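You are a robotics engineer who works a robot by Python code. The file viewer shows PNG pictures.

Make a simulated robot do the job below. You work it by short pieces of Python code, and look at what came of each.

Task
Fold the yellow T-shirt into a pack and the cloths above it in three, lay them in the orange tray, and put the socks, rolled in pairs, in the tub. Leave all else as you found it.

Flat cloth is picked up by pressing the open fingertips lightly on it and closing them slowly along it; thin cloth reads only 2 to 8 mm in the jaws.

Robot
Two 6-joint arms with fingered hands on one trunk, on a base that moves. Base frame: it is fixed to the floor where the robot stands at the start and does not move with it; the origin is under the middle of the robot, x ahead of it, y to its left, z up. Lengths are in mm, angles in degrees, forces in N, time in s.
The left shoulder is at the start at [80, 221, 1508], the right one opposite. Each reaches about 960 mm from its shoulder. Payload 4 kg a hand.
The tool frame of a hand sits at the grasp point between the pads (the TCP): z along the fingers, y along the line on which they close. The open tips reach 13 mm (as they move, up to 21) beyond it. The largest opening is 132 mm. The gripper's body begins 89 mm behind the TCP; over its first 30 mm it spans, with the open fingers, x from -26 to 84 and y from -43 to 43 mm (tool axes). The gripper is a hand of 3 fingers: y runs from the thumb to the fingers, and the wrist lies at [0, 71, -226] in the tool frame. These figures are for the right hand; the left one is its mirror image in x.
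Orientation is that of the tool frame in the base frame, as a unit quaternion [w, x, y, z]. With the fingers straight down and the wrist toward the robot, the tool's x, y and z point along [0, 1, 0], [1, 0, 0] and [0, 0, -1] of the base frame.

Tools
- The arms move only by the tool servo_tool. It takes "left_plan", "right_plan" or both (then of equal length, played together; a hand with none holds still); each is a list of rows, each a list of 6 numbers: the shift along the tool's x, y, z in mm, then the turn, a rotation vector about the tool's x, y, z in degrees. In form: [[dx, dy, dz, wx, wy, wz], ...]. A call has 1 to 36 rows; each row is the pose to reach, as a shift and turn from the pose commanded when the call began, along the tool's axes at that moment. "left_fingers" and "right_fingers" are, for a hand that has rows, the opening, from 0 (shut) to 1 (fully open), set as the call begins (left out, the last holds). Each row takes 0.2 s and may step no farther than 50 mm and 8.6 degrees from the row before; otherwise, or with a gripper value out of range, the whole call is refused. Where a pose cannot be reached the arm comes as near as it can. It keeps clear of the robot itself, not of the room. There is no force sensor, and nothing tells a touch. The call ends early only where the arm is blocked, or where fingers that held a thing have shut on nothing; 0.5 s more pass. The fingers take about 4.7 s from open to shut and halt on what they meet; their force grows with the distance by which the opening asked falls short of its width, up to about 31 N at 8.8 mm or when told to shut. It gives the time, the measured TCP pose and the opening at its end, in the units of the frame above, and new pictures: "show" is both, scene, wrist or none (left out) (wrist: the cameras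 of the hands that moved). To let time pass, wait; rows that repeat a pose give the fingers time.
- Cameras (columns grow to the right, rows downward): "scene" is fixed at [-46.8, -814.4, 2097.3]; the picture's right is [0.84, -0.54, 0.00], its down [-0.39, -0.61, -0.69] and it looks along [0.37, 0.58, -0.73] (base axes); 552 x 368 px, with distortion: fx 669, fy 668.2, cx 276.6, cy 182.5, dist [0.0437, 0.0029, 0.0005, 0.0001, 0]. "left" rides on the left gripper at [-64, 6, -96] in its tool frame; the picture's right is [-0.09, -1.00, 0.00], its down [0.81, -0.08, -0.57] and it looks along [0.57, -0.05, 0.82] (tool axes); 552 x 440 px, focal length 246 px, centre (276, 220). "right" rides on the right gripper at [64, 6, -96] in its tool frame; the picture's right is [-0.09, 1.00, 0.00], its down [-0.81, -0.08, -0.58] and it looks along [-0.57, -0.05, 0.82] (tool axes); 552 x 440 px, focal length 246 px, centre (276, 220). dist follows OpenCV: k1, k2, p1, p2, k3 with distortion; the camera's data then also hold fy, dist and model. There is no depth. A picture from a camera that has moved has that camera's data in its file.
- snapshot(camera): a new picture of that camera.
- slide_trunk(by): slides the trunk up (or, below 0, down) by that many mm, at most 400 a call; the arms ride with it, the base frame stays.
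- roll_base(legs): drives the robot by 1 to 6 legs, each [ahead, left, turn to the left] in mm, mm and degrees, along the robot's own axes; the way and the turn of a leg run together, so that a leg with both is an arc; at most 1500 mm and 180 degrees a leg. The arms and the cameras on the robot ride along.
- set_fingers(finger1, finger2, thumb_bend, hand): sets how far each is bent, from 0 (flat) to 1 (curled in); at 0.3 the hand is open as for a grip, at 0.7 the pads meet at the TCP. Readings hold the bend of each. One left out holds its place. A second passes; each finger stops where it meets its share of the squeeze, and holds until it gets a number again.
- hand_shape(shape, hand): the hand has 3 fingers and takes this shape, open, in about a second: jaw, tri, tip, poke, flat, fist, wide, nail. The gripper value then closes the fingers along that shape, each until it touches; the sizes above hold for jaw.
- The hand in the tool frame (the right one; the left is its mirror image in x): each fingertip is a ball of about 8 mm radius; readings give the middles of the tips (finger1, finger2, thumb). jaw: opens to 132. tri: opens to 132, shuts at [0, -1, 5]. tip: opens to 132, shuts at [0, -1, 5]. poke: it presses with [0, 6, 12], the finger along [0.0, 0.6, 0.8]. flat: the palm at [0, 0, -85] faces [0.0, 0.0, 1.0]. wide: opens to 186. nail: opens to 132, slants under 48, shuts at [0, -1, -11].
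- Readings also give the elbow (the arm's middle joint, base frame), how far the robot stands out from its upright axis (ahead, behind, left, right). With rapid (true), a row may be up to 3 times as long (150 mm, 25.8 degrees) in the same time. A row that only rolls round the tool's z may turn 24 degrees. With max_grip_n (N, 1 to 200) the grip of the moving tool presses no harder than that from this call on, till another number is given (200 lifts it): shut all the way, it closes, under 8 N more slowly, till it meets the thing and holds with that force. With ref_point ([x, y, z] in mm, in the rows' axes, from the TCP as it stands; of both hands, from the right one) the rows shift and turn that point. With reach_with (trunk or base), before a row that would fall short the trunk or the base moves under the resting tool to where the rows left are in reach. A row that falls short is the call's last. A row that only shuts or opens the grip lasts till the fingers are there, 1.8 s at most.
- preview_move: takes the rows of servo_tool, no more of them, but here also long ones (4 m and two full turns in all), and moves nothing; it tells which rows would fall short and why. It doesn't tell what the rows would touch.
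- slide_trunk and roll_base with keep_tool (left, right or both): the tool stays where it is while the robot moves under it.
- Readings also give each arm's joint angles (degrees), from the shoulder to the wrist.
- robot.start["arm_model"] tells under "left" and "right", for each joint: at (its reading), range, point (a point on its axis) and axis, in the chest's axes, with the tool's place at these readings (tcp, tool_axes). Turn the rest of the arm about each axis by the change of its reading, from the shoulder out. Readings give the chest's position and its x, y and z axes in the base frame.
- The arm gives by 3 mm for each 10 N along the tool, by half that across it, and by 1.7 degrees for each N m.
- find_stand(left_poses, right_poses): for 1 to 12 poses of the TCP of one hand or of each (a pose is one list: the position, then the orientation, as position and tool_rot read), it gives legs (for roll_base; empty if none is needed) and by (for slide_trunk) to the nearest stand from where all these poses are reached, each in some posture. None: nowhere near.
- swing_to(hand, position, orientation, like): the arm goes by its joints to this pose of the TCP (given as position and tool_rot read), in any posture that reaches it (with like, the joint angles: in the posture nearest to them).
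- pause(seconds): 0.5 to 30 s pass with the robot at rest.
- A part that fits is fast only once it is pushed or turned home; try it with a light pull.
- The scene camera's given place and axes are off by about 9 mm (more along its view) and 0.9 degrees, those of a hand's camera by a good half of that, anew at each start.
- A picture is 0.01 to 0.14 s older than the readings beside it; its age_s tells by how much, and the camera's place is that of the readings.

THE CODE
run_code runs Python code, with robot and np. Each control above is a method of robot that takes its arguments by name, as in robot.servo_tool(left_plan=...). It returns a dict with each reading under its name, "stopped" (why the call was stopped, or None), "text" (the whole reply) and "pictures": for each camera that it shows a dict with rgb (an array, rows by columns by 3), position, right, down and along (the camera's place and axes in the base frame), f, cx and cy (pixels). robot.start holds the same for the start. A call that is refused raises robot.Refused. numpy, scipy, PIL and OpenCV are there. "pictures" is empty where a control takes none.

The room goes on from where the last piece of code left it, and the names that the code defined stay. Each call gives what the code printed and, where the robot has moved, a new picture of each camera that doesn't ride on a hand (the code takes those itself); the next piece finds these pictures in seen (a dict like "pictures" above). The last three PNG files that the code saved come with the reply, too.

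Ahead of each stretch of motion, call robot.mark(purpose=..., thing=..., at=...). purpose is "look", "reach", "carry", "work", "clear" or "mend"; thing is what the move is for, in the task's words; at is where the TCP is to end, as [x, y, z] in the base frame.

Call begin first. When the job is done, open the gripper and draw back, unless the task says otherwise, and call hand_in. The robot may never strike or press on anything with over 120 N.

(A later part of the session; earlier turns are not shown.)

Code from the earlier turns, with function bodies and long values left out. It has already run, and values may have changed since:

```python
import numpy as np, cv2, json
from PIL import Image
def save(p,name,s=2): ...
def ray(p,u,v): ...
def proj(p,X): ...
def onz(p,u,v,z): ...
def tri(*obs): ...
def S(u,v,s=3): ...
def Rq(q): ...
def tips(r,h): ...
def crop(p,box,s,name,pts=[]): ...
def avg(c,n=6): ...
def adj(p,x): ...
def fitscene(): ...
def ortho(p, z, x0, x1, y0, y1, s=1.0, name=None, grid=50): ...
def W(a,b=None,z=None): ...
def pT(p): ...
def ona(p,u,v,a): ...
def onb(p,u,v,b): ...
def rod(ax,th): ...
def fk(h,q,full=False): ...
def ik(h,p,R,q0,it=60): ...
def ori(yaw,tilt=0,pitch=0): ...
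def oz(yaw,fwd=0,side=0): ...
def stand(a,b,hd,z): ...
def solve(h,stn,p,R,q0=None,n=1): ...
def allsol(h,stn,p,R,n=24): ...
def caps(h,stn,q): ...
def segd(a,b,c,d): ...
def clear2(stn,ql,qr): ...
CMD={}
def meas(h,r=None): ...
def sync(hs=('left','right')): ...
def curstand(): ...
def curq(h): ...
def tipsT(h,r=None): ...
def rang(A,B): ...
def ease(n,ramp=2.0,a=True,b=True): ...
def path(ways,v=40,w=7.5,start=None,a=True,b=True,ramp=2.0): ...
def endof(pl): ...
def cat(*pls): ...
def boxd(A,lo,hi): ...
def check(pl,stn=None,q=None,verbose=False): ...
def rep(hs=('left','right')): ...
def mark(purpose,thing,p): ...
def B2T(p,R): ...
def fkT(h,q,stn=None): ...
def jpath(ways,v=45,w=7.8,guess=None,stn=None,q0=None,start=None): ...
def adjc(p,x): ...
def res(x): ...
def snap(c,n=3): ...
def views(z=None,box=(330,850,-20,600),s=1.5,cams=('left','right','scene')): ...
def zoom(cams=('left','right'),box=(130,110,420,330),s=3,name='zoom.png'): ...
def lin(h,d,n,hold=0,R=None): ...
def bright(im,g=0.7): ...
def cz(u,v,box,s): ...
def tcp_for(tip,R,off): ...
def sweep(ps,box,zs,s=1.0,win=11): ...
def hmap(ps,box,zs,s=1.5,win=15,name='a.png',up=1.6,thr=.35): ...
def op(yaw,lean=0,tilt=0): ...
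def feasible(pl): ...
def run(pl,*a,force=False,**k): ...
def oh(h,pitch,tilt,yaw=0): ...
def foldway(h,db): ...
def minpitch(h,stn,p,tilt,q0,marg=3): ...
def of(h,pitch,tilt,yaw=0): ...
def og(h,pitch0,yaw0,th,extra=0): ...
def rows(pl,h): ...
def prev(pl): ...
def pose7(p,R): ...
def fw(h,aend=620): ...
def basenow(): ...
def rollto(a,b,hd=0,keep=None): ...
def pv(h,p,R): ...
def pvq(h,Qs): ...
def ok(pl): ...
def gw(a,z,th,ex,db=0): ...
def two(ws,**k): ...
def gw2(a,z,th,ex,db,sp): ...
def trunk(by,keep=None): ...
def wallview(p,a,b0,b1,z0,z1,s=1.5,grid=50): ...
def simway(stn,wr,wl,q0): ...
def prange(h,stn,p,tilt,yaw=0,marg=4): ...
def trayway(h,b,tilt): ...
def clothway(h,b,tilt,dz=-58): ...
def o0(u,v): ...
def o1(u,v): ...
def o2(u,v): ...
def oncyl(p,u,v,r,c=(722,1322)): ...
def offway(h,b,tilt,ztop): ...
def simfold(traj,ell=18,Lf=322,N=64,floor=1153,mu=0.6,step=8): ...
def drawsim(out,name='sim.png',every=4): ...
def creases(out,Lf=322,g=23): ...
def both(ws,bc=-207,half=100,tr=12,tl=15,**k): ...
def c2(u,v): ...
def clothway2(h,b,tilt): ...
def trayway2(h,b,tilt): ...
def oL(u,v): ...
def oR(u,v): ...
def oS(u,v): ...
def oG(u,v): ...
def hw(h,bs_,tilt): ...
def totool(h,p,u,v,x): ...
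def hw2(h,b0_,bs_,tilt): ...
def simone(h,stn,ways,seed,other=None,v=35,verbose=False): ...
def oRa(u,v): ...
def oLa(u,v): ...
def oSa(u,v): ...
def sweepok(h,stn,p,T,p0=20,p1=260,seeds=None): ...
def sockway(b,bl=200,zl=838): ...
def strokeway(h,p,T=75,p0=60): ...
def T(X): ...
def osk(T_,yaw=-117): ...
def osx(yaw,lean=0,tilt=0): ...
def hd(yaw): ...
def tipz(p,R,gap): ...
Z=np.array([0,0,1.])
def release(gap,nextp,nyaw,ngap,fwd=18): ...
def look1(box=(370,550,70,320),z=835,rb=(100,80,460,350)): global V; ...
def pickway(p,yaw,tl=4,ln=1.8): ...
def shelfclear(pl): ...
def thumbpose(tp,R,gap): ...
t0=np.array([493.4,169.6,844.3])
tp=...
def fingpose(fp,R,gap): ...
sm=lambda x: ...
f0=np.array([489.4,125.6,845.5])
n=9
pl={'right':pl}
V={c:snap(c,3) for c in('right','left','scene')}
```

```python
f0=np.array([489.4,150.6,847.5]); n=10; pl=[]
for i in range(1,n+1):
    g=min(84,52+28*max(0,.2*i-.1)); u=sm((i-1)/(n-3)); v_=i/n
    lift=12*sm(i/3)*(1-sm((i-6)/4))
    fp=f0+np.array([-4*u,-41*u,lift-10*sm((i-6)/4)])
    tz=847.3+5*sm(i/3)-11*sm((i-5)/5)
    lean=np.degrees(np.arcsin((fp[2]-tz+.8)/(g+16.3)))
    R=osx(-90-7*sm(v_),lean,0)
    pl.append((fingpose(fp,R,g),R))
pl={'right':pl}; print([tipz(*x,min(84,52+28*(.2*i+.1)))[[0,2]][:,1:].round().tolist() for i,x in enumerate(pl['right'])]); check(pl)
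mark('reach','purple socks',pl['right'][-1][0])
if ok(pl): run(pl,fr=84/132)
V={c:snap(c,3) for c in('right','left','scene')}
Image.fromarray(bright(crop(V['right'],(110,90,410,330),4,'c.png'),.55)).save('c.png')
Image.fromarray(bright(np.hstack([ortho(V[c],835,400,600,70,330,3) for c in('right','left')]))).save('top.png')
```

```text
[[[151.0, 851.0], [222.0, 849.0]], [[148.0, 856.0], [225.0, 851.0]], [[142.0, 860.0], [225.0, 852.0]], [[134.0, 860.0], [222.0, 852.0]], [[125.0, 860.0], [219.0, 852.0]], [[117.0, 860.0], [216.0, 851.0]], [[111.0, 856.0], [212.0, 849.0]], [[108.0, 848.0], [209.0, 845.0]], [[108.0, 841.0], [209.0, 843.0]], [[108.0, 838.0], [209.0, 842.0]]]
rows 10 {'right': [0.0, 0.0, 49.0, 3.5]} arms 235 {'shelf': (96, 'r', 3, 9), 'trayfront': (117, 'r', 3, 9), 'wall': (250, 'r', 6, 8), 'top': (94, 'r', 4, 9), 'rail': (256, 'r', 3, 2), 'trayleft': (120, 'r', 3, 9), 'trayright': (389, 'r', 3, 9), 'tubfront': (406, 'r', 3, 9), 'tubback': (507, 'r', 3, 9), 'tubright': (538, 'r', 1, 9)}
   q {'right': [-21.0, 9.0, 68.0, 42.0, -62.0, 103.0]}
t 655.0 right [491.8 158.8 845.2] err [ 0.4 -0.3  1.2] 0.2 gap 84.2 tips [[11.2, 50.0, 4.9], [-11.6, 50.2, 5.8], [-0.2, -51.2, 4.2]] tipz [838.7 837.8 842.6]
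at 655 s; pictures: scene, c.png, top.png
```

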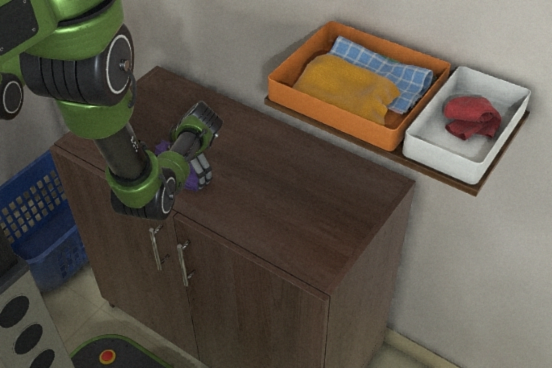

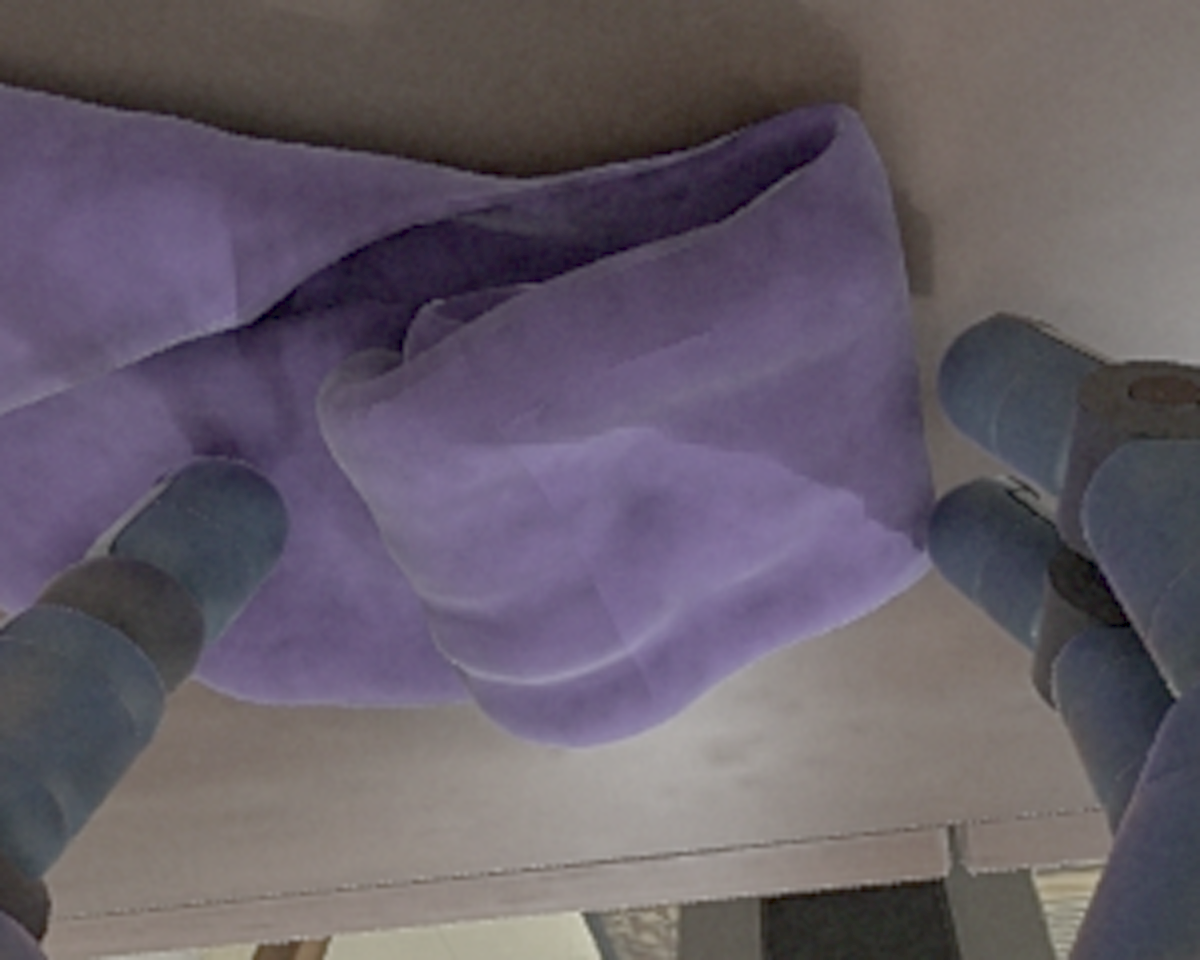

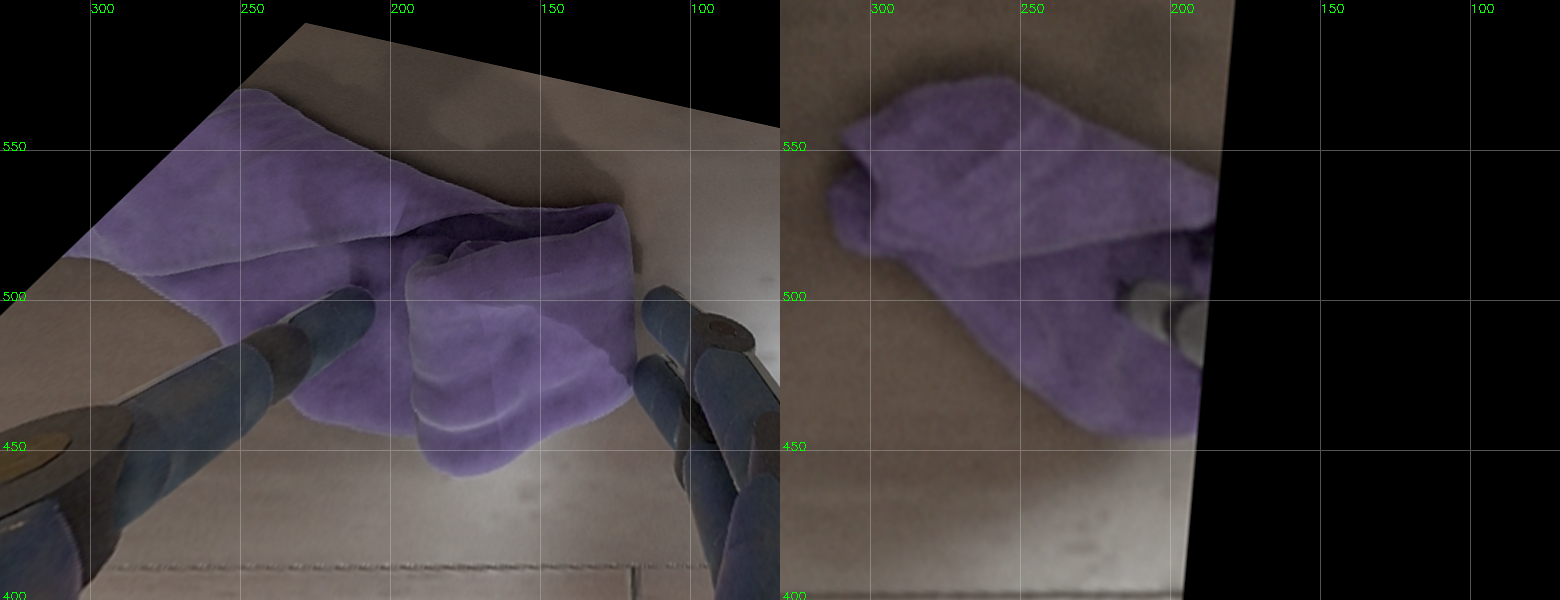

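```python
p0,R0=CMD['right']; f0=p0+R0@np.array([0,50,5.]); n=13; pl=[]
for i in range(1,n+1):
    g=max(20,84-28*max(0,.2*i-.1)); u=i/n
    fp=f0+np.array([5*sm(i/3)+u,12*u,1.5*u])
    tz=842.3; lean=np.clip(np.degrees(np.arcsin((fp[2]-tz+.8)/(g+16.3))),-3,3)
    R=osx(-97+3*sm(u),lean,0)
    pl.append((fingpose(fp,R,g),R))
pl={'right':pl}; print(tipz(*pl['right'][-1],20))
mark('work','purple socks',pl['right'][-1][0])
if ok(pl): run(pl,fr=20/132,max_grip_n=20)
V={c:snap(c,3) for c in('right','left','scene')}
Image.fromarray(bright(crop(V['right'],(110,90,410,330),4,'c.png'),.55)).save('c.png')
Image.fromarray(bright(np.hstack([crop(V['left'],(412,150,552,290),5,'s.png'),crop(V['scene'],(140,120,240,220),7,'s.png')]),.55)).save('s.png')
```

```text
[[503.4 120.8 839. ]
 [479.4 122.4 839. ]
 [493.9 157.9 841.9]]
t 658.2 right [492.2 139.1 845.9] err [-0.4 -0.2  1. ] 0.1 gap 11.8 tips [[12.1, 14.6, 5.6], [-12.1, 14.4, 5.2], [0.3, -14.9, 4.3]] tipz [839.6 839.9 842.4]
at 658 s; pictures: scene, c.png, s.png
```

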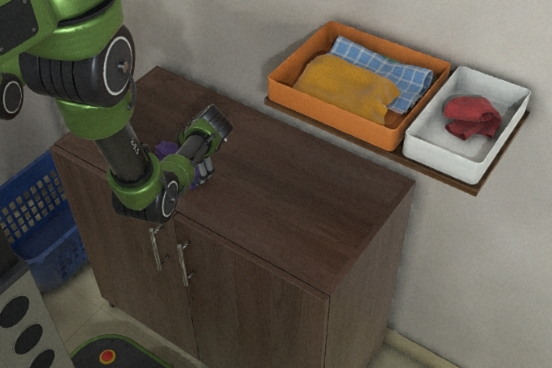

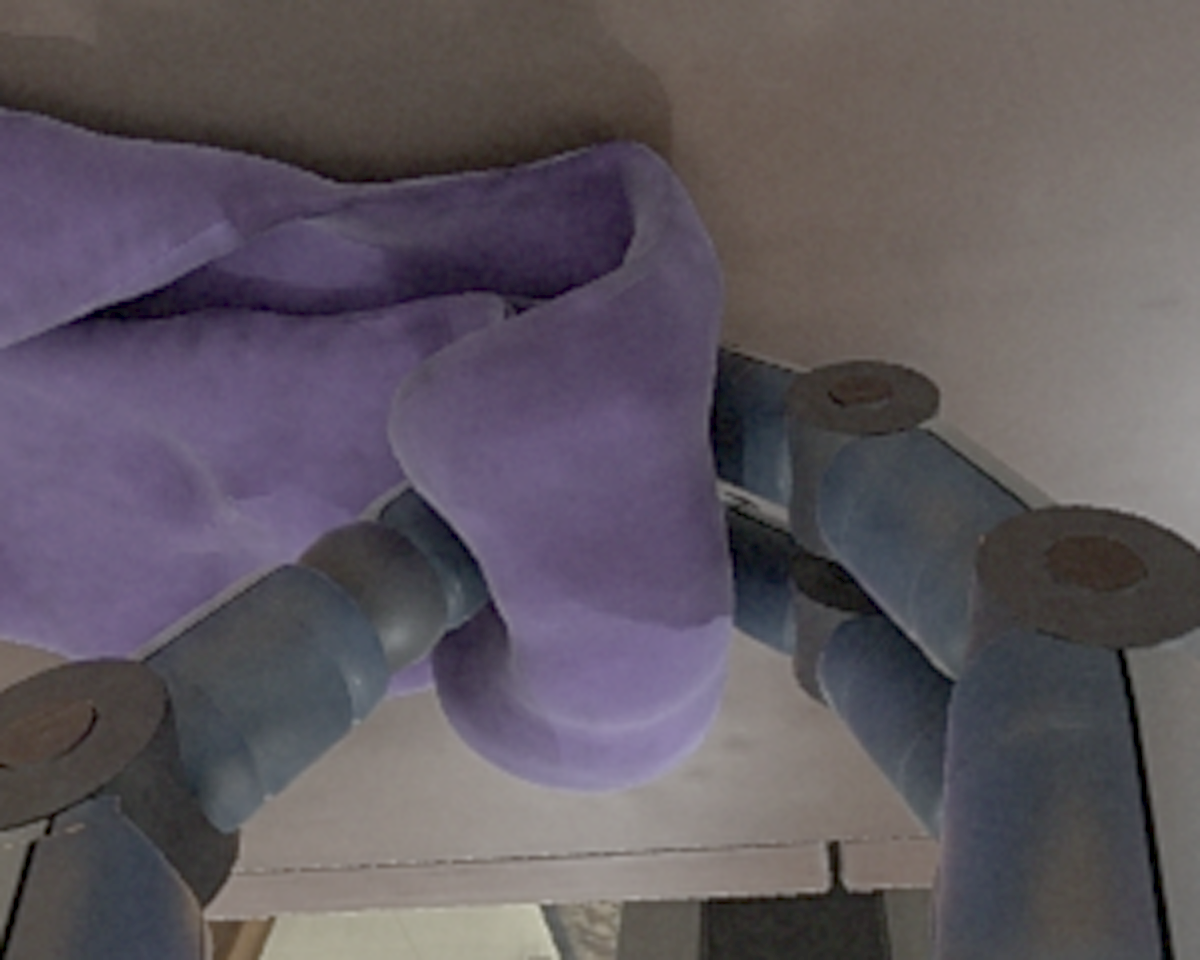

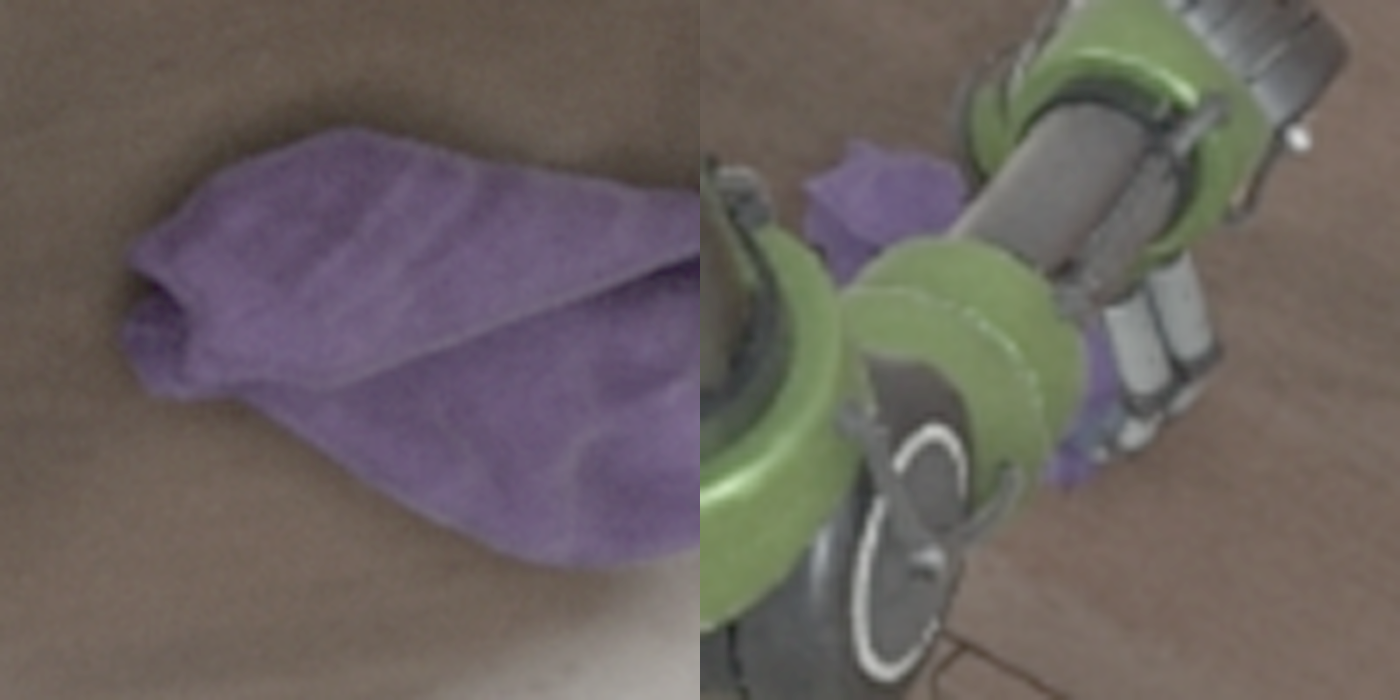

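```python
p0,R0=CMD['right']; f0=p0+R0@np.array([0,14.2,5.]); n=12; pl=[]; print(f0)
for i in range(1,n+1):
    g=min(60,11.8+28*max(0,.2*i-.1)); u=sm((i-1)/(n-1))
    fp=f0+np.array([5*u,44*u,15*sm((i-1)/6)-2*sm((i-8)/4)])
    tz=842.3+9*sm((i-4)/5); lean=np.clip(np.degrees(np.arcsin((fp[2]-tz+.8)/(g+16.3))),-3,8)
    R=osx(-94-4*u,lean,0)
    pl.append((fingpose(fp,R,g),R))
pl={'right':pl}; print([tipz(*x,min(60,11.8+28*(.2*i+.1)))[[0,2]][:,1:].round().tolist() for i,x in enumerate(pl['right'])])
mark('work','purple socks',pl['right'][-1][0])
if ok(pl): run(pl,fr=60/132,max_grip_n=20)
V={c:snap(c,3) for c in('right','left','scene')}
Image.fromarray(bright(crop(V['right'],(110,90,410,330),4,'c.png'),.55)).save('c.png')
Image.fromarray(bright(np.hstack([crop(V['left'],(412,150,552,290),5,'s.png'),crop(V['scene'],(140,120,240,220),7,'s.png')]),.55)).save('s.png')
Image.fromarray(bright(np.hstack([ortho(V[c],835,400,600,70,330,3) for c in('right','left')]))).save('top.png')
```

```text
[491.7 125.4 839.2]
[[[125.0, 839.0], [156.0, 842.0]], [[126.0, 840.0], [163.0, 843.0]], [[128.0, 843.0], [171.0, 842.0]], [[132.0, 847.0], [181.0, 842.0]], [[138.0, 850.0], [192.0, 844.0]], [[143.0, 853.0], [203.0, 846.0]], [[149.0, 854.0], [214.0, 848.0]], [[155.0, 854.0], [226.0, 851.0]], [[160.0, 854.0], [237.0, 851.0]], [[164.0, 853.0], [241.0, 851.0]], [[167.0, 853.0], [244.0, 851.0]], [[168.0, 852.0], [245.0, 851.0]]]
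t 660.9 right [501.5 207.3 857.6] err [-0.5  0.1  1.2] 0.3 gap 59.8 tips [[11.7, 38.3, 4.5], [-12.0, 37.9, 4.6], [-0.1, -38.7, 4.5]] tipz [854.  853.9 852.2]
at 661 s; pictures: scene, c.png, s.png, top.png
```

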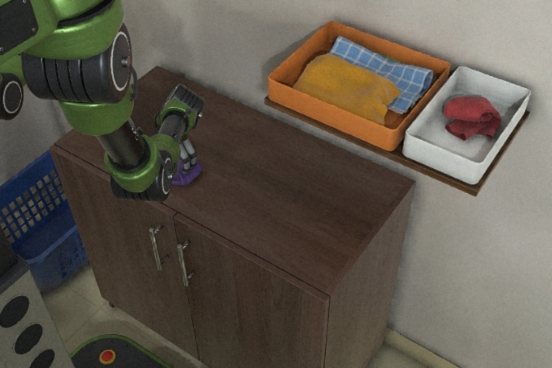

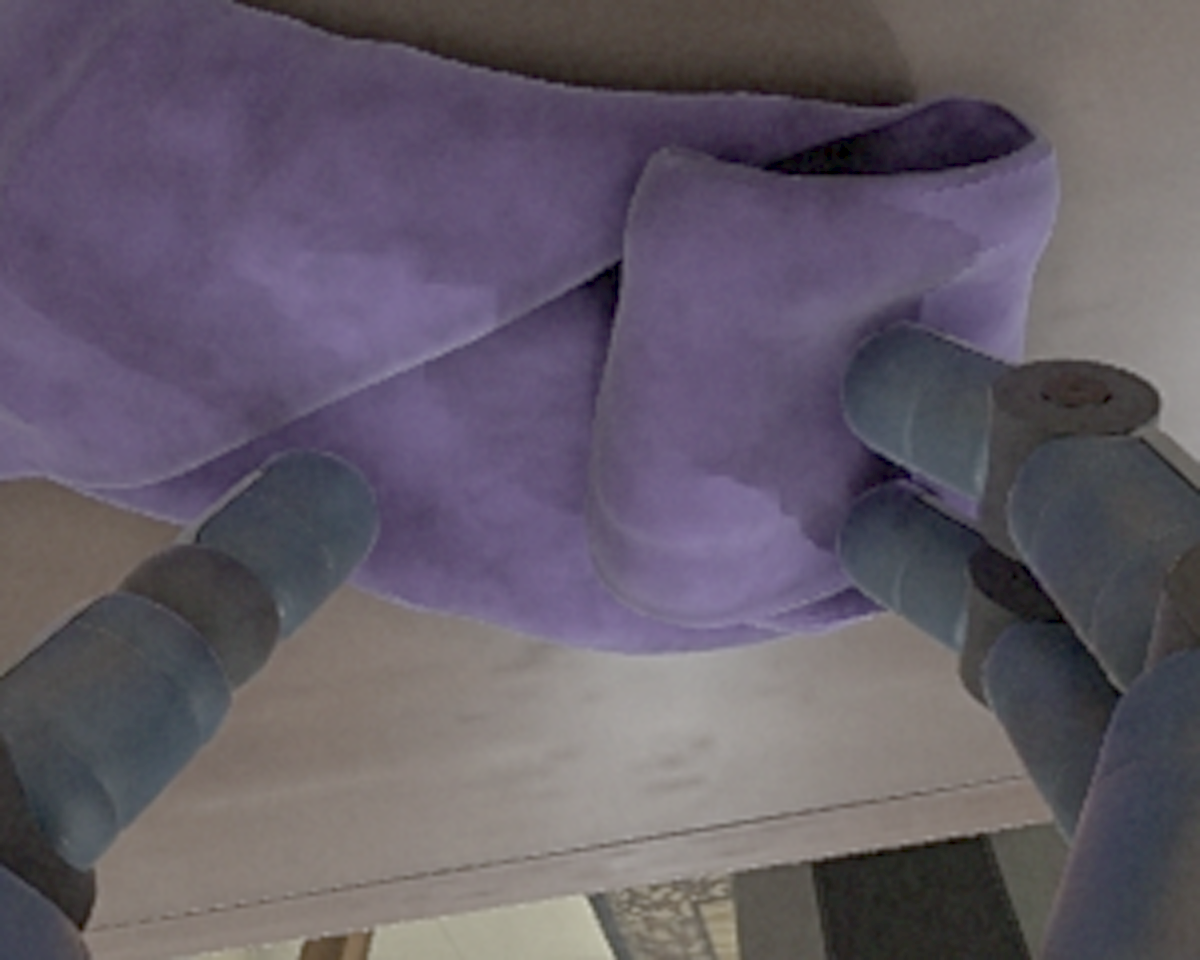

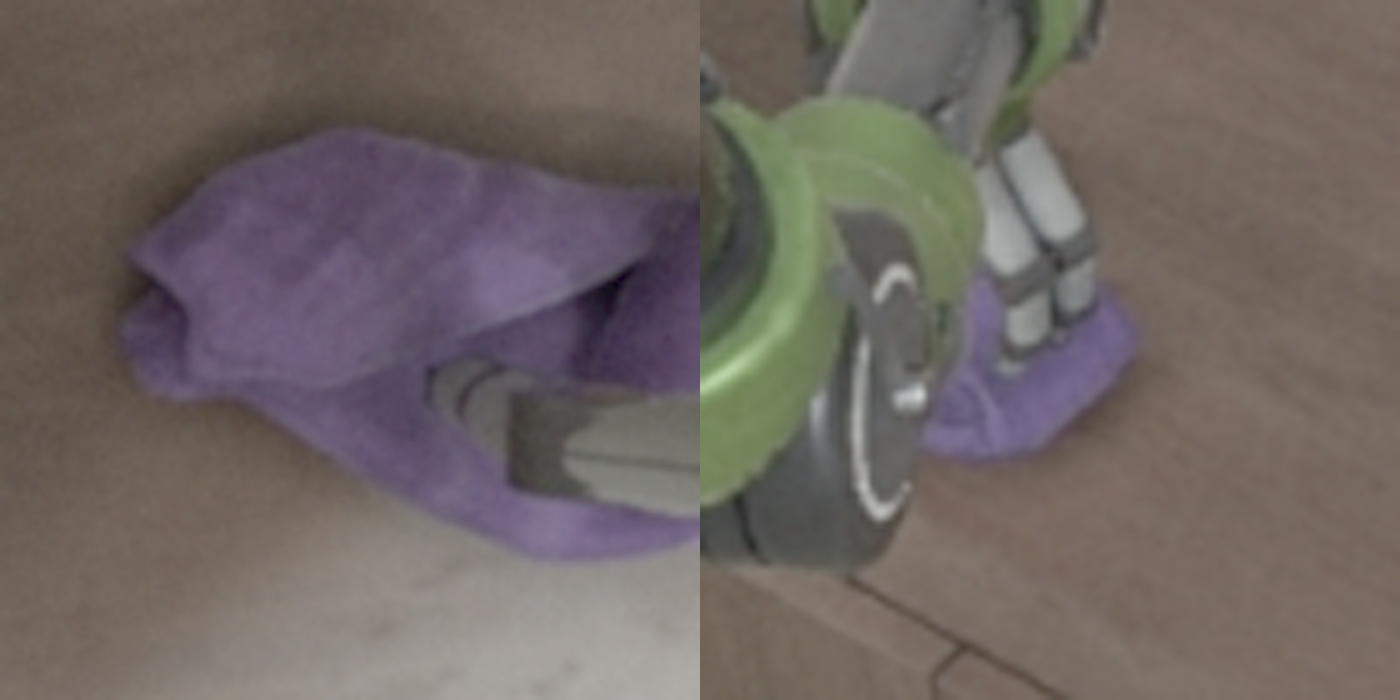

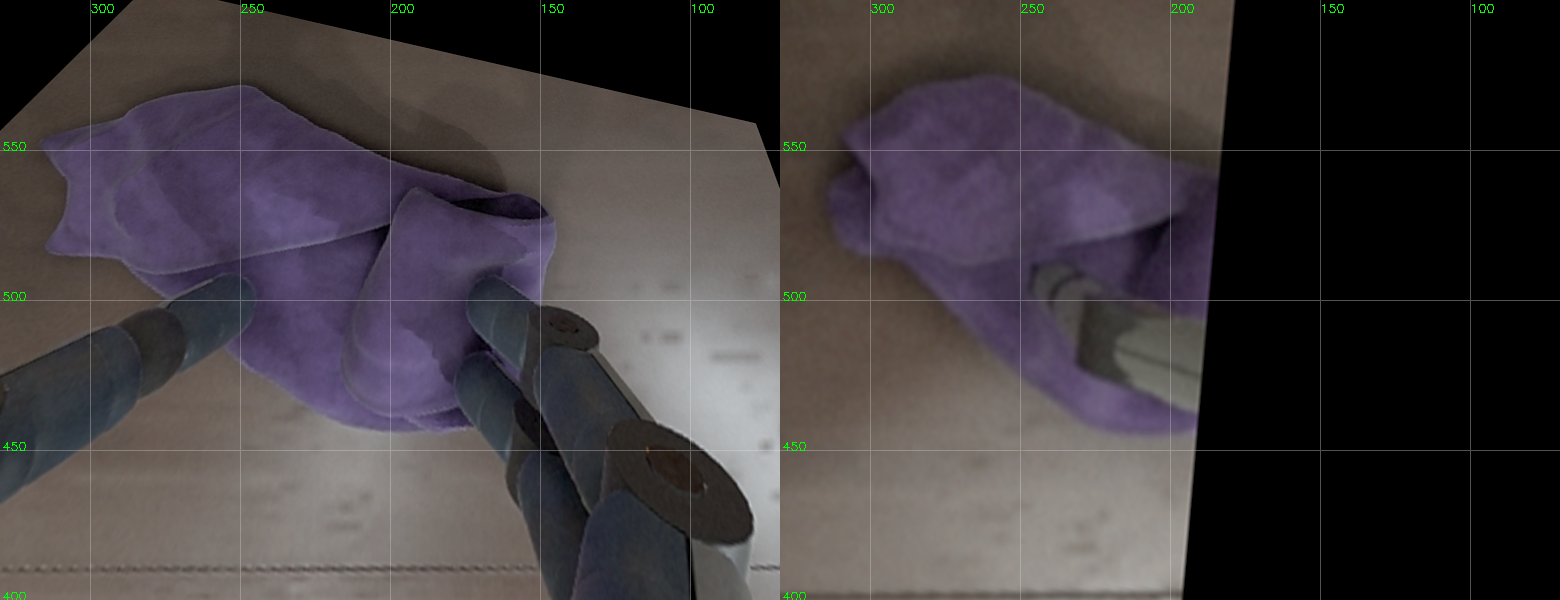

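```python
p0,R0=CMD['right']; f0=p0+R0@np.array([0,38,5.]); n=9; pl=[]; print(f0)
for i in range(1,n+1):
    u=sm(i/n)
    fp=f0+np.array([3*u,0,2.5*sm(i/4)])+46*u*hd(73)
    R=osx(-98-8*u,1.3-9*sm(i/4),0)
    pl.append((fingpose(fp,R,60),R))
pl={'right':pl}; print(tipz(*pl['right'][-1],60))
mark('work','purple socks',pl['right'][-1][0])
if ok(pl): run(pl)
def look4(box=(420,620,110,370)):
    global V
    V={c:snap(c,3) for c in('right','left','scene')}
    Image.fromarray(bright(crop(V['right'],(110,90,410,330),4,'c.png'),.55)).save('c.png')
    Image.fromarray(bright(np.hstack([crop(V['left'],(412,150,552,290),5,'s.png'),crop(V['scene'],(130,110,230,210),7,'s.png')]),.55)).save('s.png')
    Image.fromarray(bright(np.hstack([ortho(V[c],838,*box,3) for c in('right','left')]))).save('top.png')
look4()
```

```text
[496.7 169.4 852.2]
[[524.6 210.1 854.7]
 [501.6 216.7 854.7]
 [534.  286.1 865.9]]
t 663.1 right [523.1 248.7 865.6] err [-0.2 -0.3  0.9] 0.3 gap 60.2 tips [[11.7, 38.3, 4.5], [-12.0, 37.9, 4.6], [-0.1, -38.7, 4.5]] tipz [856.1 856.  866.3]
at 663 s; pictures: scene, c.png, s.png, top.png
```

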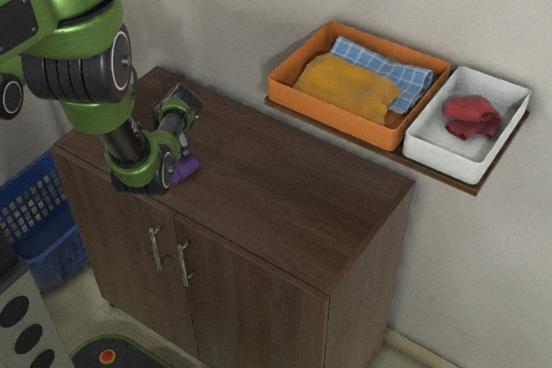

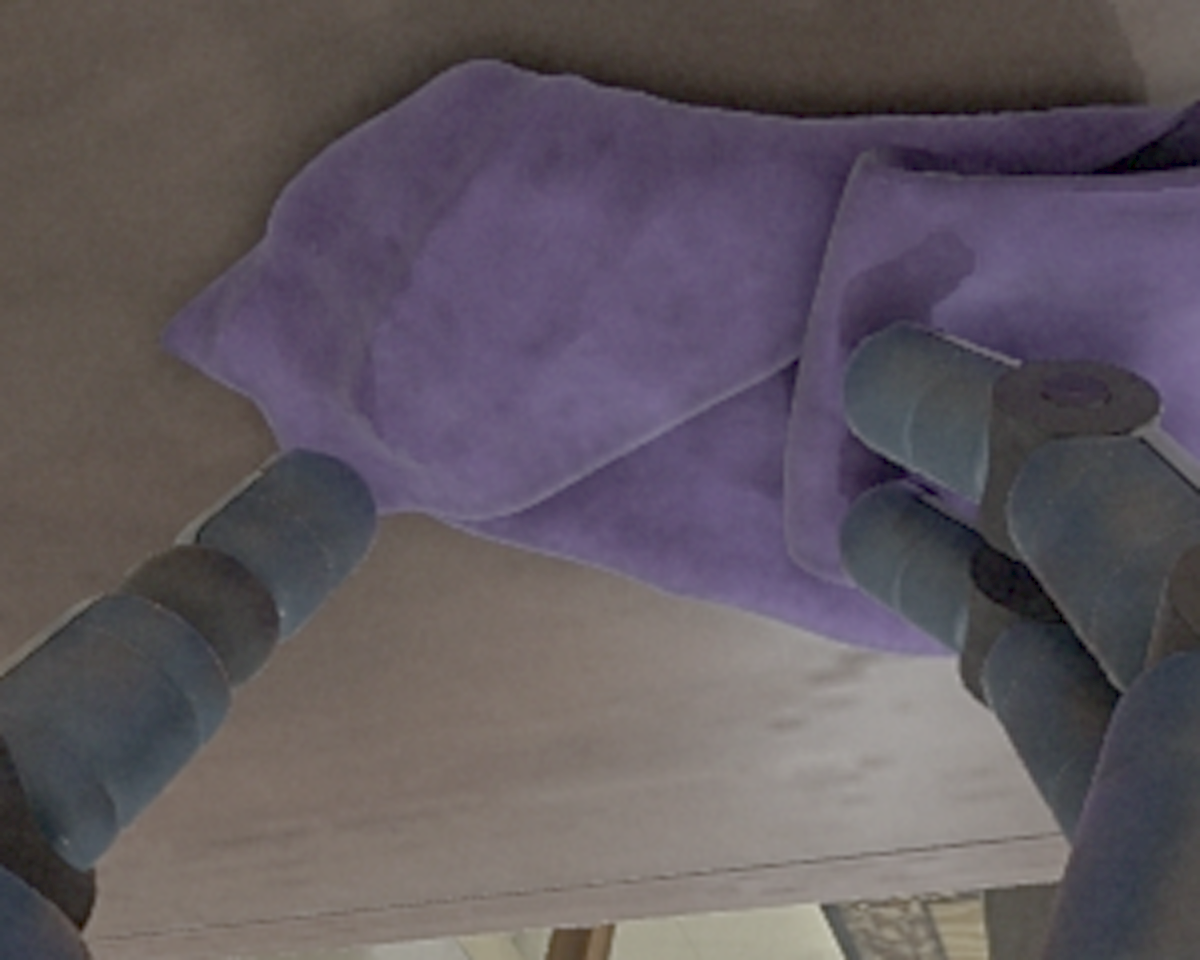

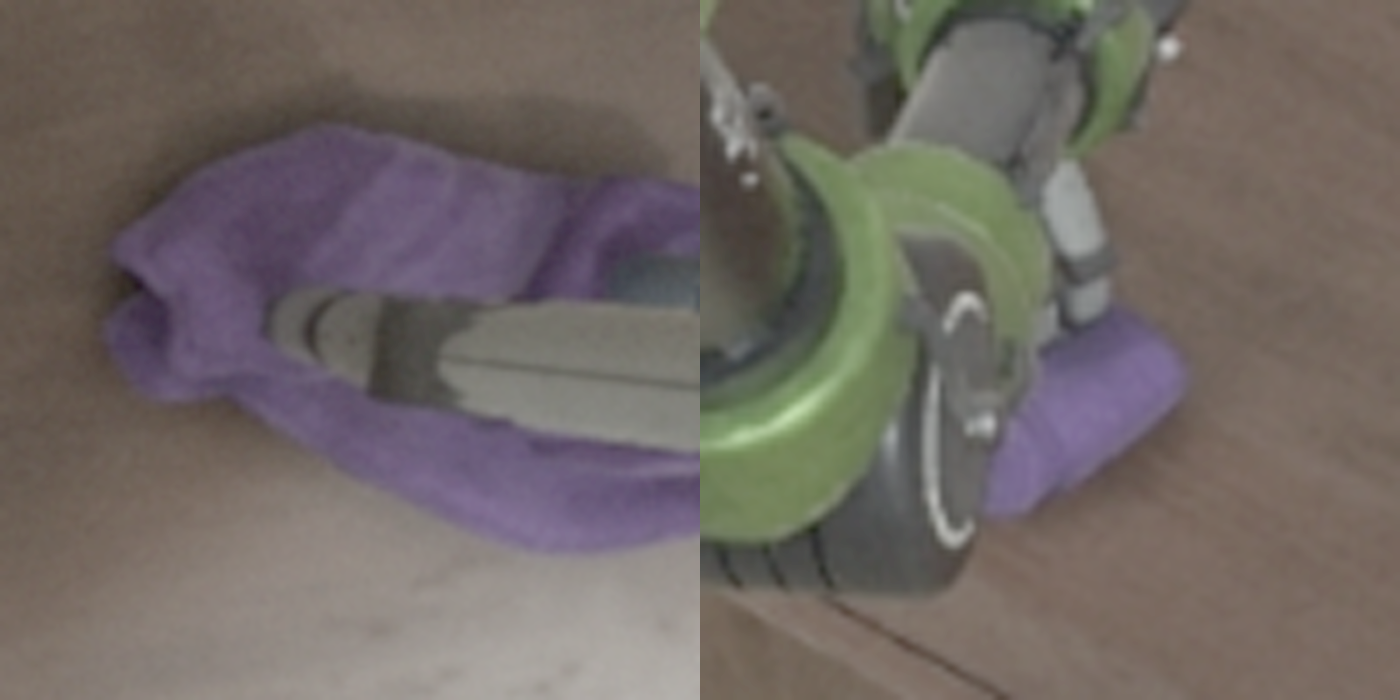

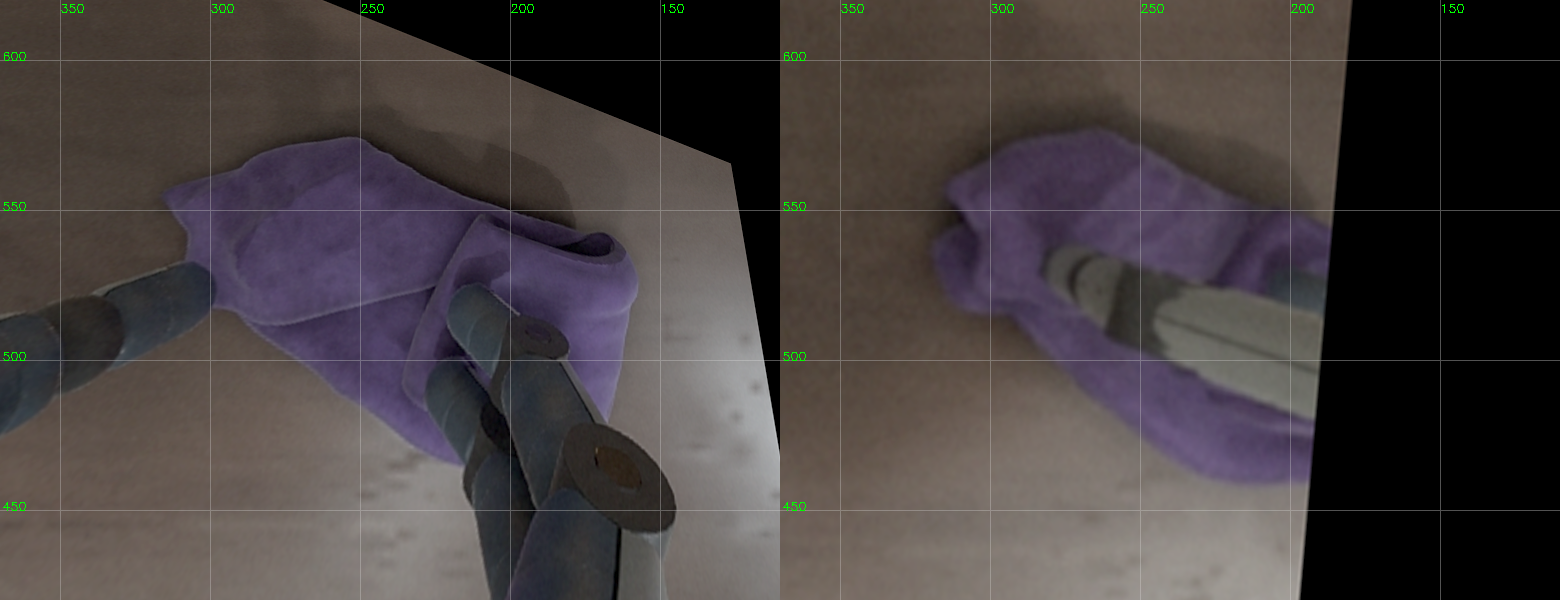

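```python
d=hd(72); fb=np.array([503,163,830.])-12*d; th=np.array([503,163,852.])+43*d
gap=np.linalg.norm(th-fb)-16.3; lean=-np.degrees(np.arctan2(22-.8,55)); Rg=osx(-108,lean,0); pg=fingpose(fb,Rg,gap); print(gap,lean,pg,tipz(pg,Rg,gap))
pl=path({'right':[((518,230,879),osx(-107,-10)),(pg+[0,1,28],osx(-108,-18)),(pg,Rg)]},v=[14,16,10],w=6); check(pl); print(ok(pl))
st={'right':(pg,Rg)}
pl2=path({'right':[(pg+10*d+20*Z,osx(-108,-14)),(pg+45*d+35*Z,osx(-106,8)),(pg+84*d+27*Z,osx(-104,28))]},v=12,w=6,start=st); check(cat(pl,pl2)); print(ok(cat(pl,pl2)))
```

```text
42.93681287847954 -21.07938369483425 [507.2 176.  845.3] [[510.7 147.9 830. ]
 [487.9 155.3 830. ]
 [516.3 204.  852.3]]
rows 10 {'right': [0.0, 0.0, 58.3, 4.6]} arms 193 {'shelf': (88, 'r', 3, 6), 'trayfront': (106, 'r', 3, 6), 'wall': (226, 'r', 6, 0), 'top': (88, 'r', 4, 9), 'rail': (253, 'r', 3, 1), 'trayleft': (109, 'r', 3, 6), 'trayright': (365, 'r', 3, 6), 'tubfront': (381, 'r', 3, 6), 'tubback': (498, 'r', 3, 5), 'tubright': (528, 'r', 1, 9)}
   q {'right': [-16.0, 6.0, 66.0, 67.0, -52.0, 88.0]}
True
rows 21 {'right': [13.5, 0.4, 12.9, 25.7]} arms 81 {'shelf': (88, 'r', 3, 6), 'trayfront': (106, 'r', 3, 6), 'wall': (201, 'r', 6, 19), 'top': (88, 'r', 4, 9), 'rail': (206, 'r', 3, 20), 'trayleft': (109, 'r', 3, 6), 'trayright': (365, 'r', 3, 6), 'tubfront': (381, 'r', 3, 6), 'tubback': (498, 'r', 3, 5), 'tubright': (528, 'r', 1, 9)}
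   q {'right': [-39.0, 43.0, 22.0, 8.0, -55.0, 139.0]}
PREVIEW right hand would fall short: row 21 (row 21: the arm is stretched; short by 4.0 mm and 2.0 degrees; the last pose is in reach with the trunk moved by -150.0 mm; with reach_with the robot looks for a place from which the rows are in reach)
right fingertips at the last pose, as now bent (base frame): [[404.0, 415.0, 887.0], [381.0, 411.0, 886.0], [381.0, 480.0, 851.0]]
False
at 663 s; pictures: scene
```

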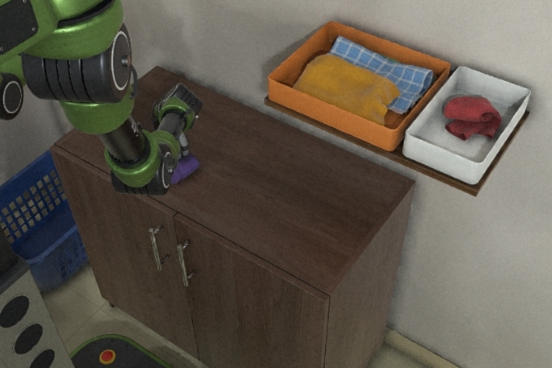

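```python
mark('reach','purple socks',pg)
run(pl,fr=43/132)
look4()
Image.fromarray(bright(crop(V['right'],(110,90,410,330),3,'c.png'),.55)).save('s.png')
mark('work','purple socks',pg)
run({'right':lin('right',[0,0,0],1,0)},fr=0,max_grip_n=20)
V={c:snap(c,3) for c in('right','left','scene')}
Image.fromarray(bright(crop(V['right'],(60,90,410,330),4,'c.png'),.55)).save('c.png')
Image.fromarray(bright(np.hstack([ortho(V[c],838,420,620,110,370,3) for c in('right','left')]))).save('top.png')
```

```text
t 665.8 right [507.6 175.8 846.3] err [ 0.3 -0.2  1. ] 0.1 gap 43.2 tips [[12.7, 30.4, 6.1], [-12.0, 30.0, 5.6], [-0.1, -30.9, 4.5]] tipz [829.7 830.3 853.2]
t 668.7 right [507.2 175.9 846.2] err [ 0.  -0.2  0.9] 0.1 gap 0.0 tips [[11.7, 8.5, 5.5], [-12.0, 7.5, 6.3], [-0.8, -12.6, 5.8]] tipz [838.  837.6 845.3]
at 670 s; pictures: scene, s.png, c.png, top.png
```

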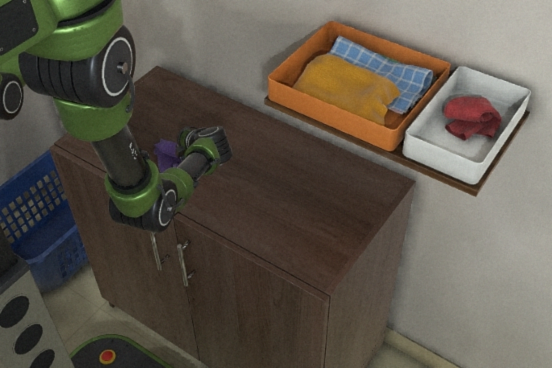

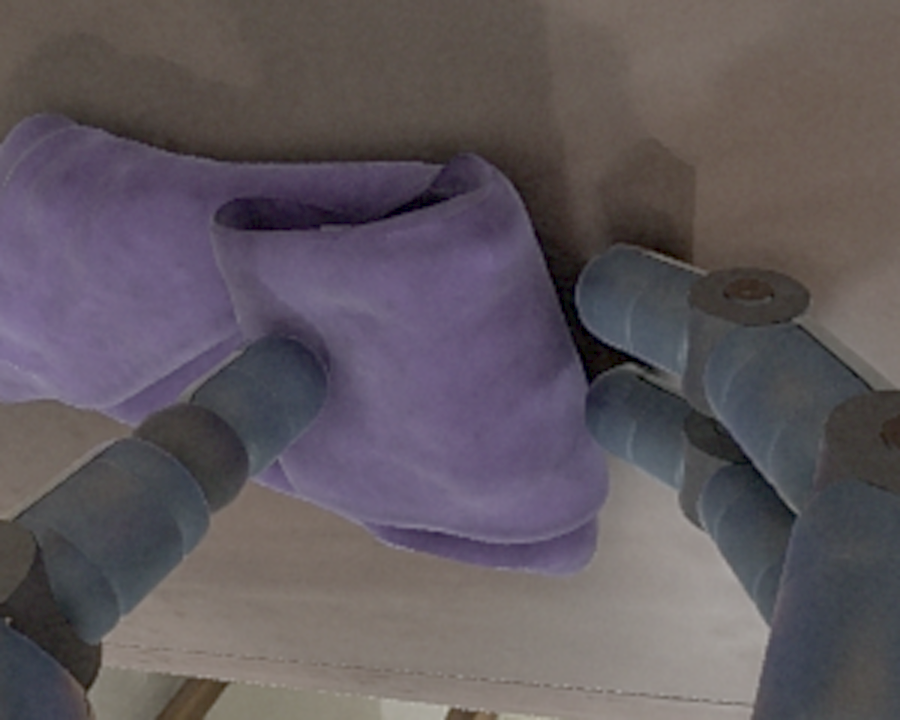

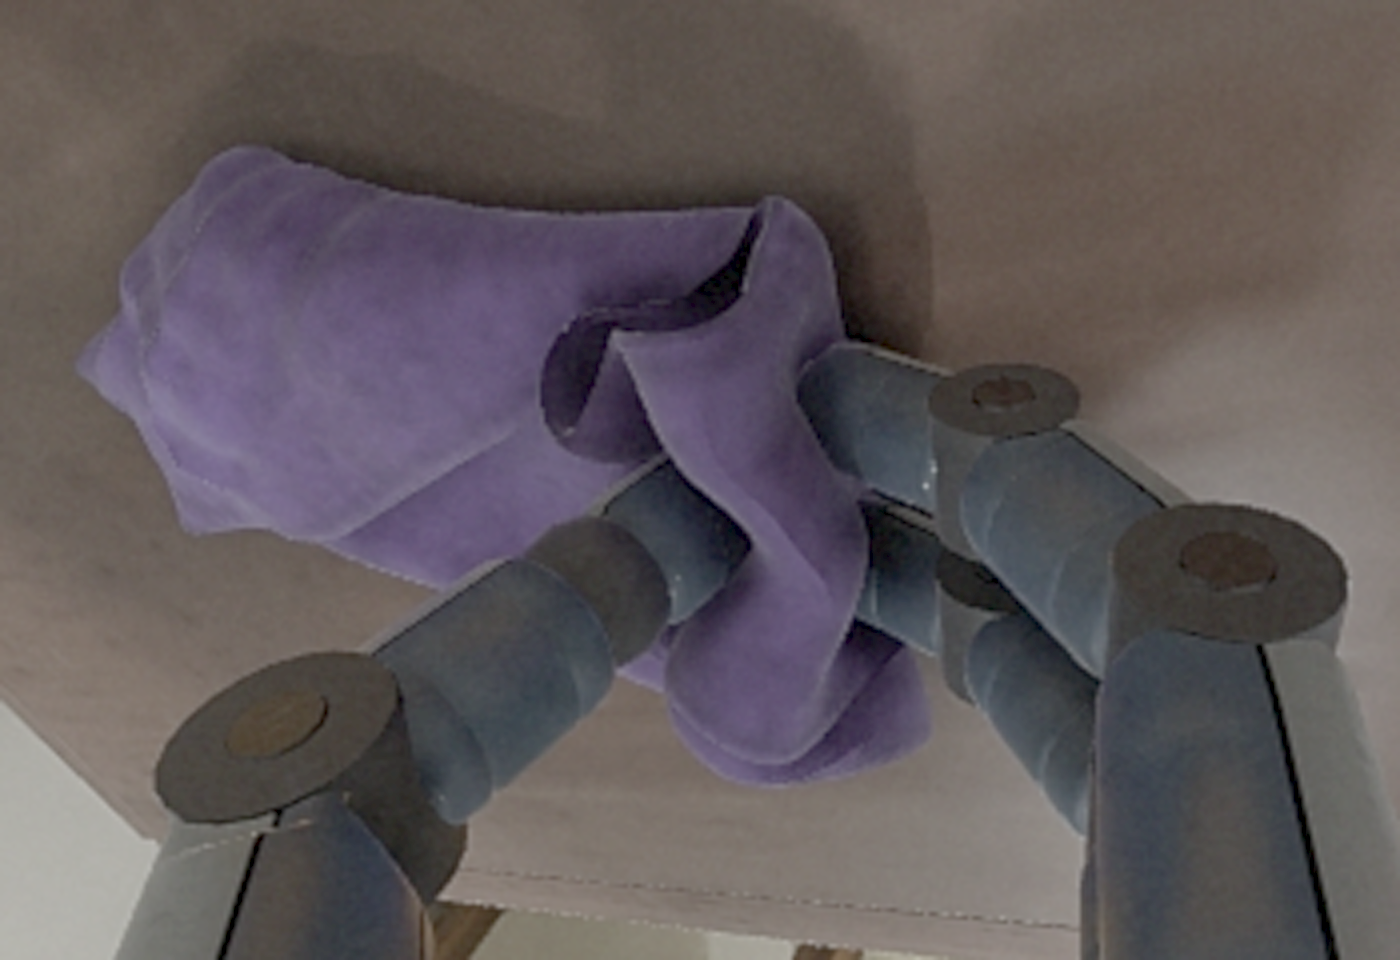

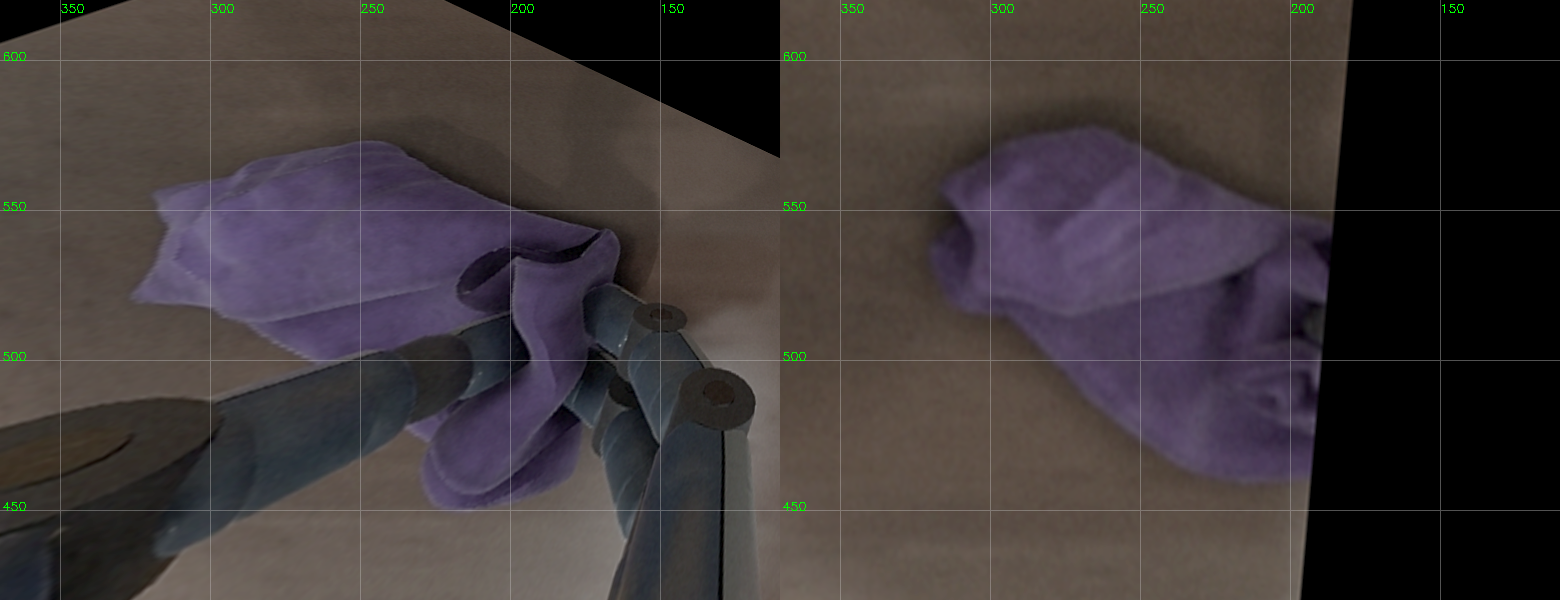

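```python
pl=path({'right':[(pg+2*d+19*Z,osx(-108,-11)),(pg+17*d+29*Z,osx(-107,11)),(pg+48*d+20*Z,osx(-106,34))]},v=11,w=6.5); check(pl)
mark('work','purple socks',pl['right'][-1][0])
if ok(pl): run(pl)
look4()
```

```text
rows 10 {'right': [13.9, 0.2, 16.9, 24.4]} arms 96 {'shelf': (94, 'r', 3, 0), 'trayfront': (114, 'r', 3, 0), 'wall': (209, 'r', 6, 8), 'top': (95, 'r', 4, 0), 'rail': (216, 'r', 3, 9), 'trayleft': (117, 'r', 3, 2), 'trayright': (371, 'r', 3, 0), 'tubfront': (387, 'r', 3, 0), 'tubback': (504, 'r', 3, 1), 'tubright': (530, 'r', 1, 0)}
   q {'right': [-38.0, 41.0, 22.0, 4.0, -58.0, 142.0]}
PREVIEW right hand would fall short: row 10 (row 10: the arm is stretched; short by 4.0 mm and 2.0 degrees; the last pose is in reach with the trunk moved by -150.0 mm; with reach_with the robot looks for a place from which the rows are in reach)
right fingertips at the last pose, as now bent (base frame): [[403.0, 404.0, 866.0], [379.0, 401.0, 866.0], [389.0, 419.0, 855.0]]
at 671 s; pictures: scene, c.png, s.png, top.png
```

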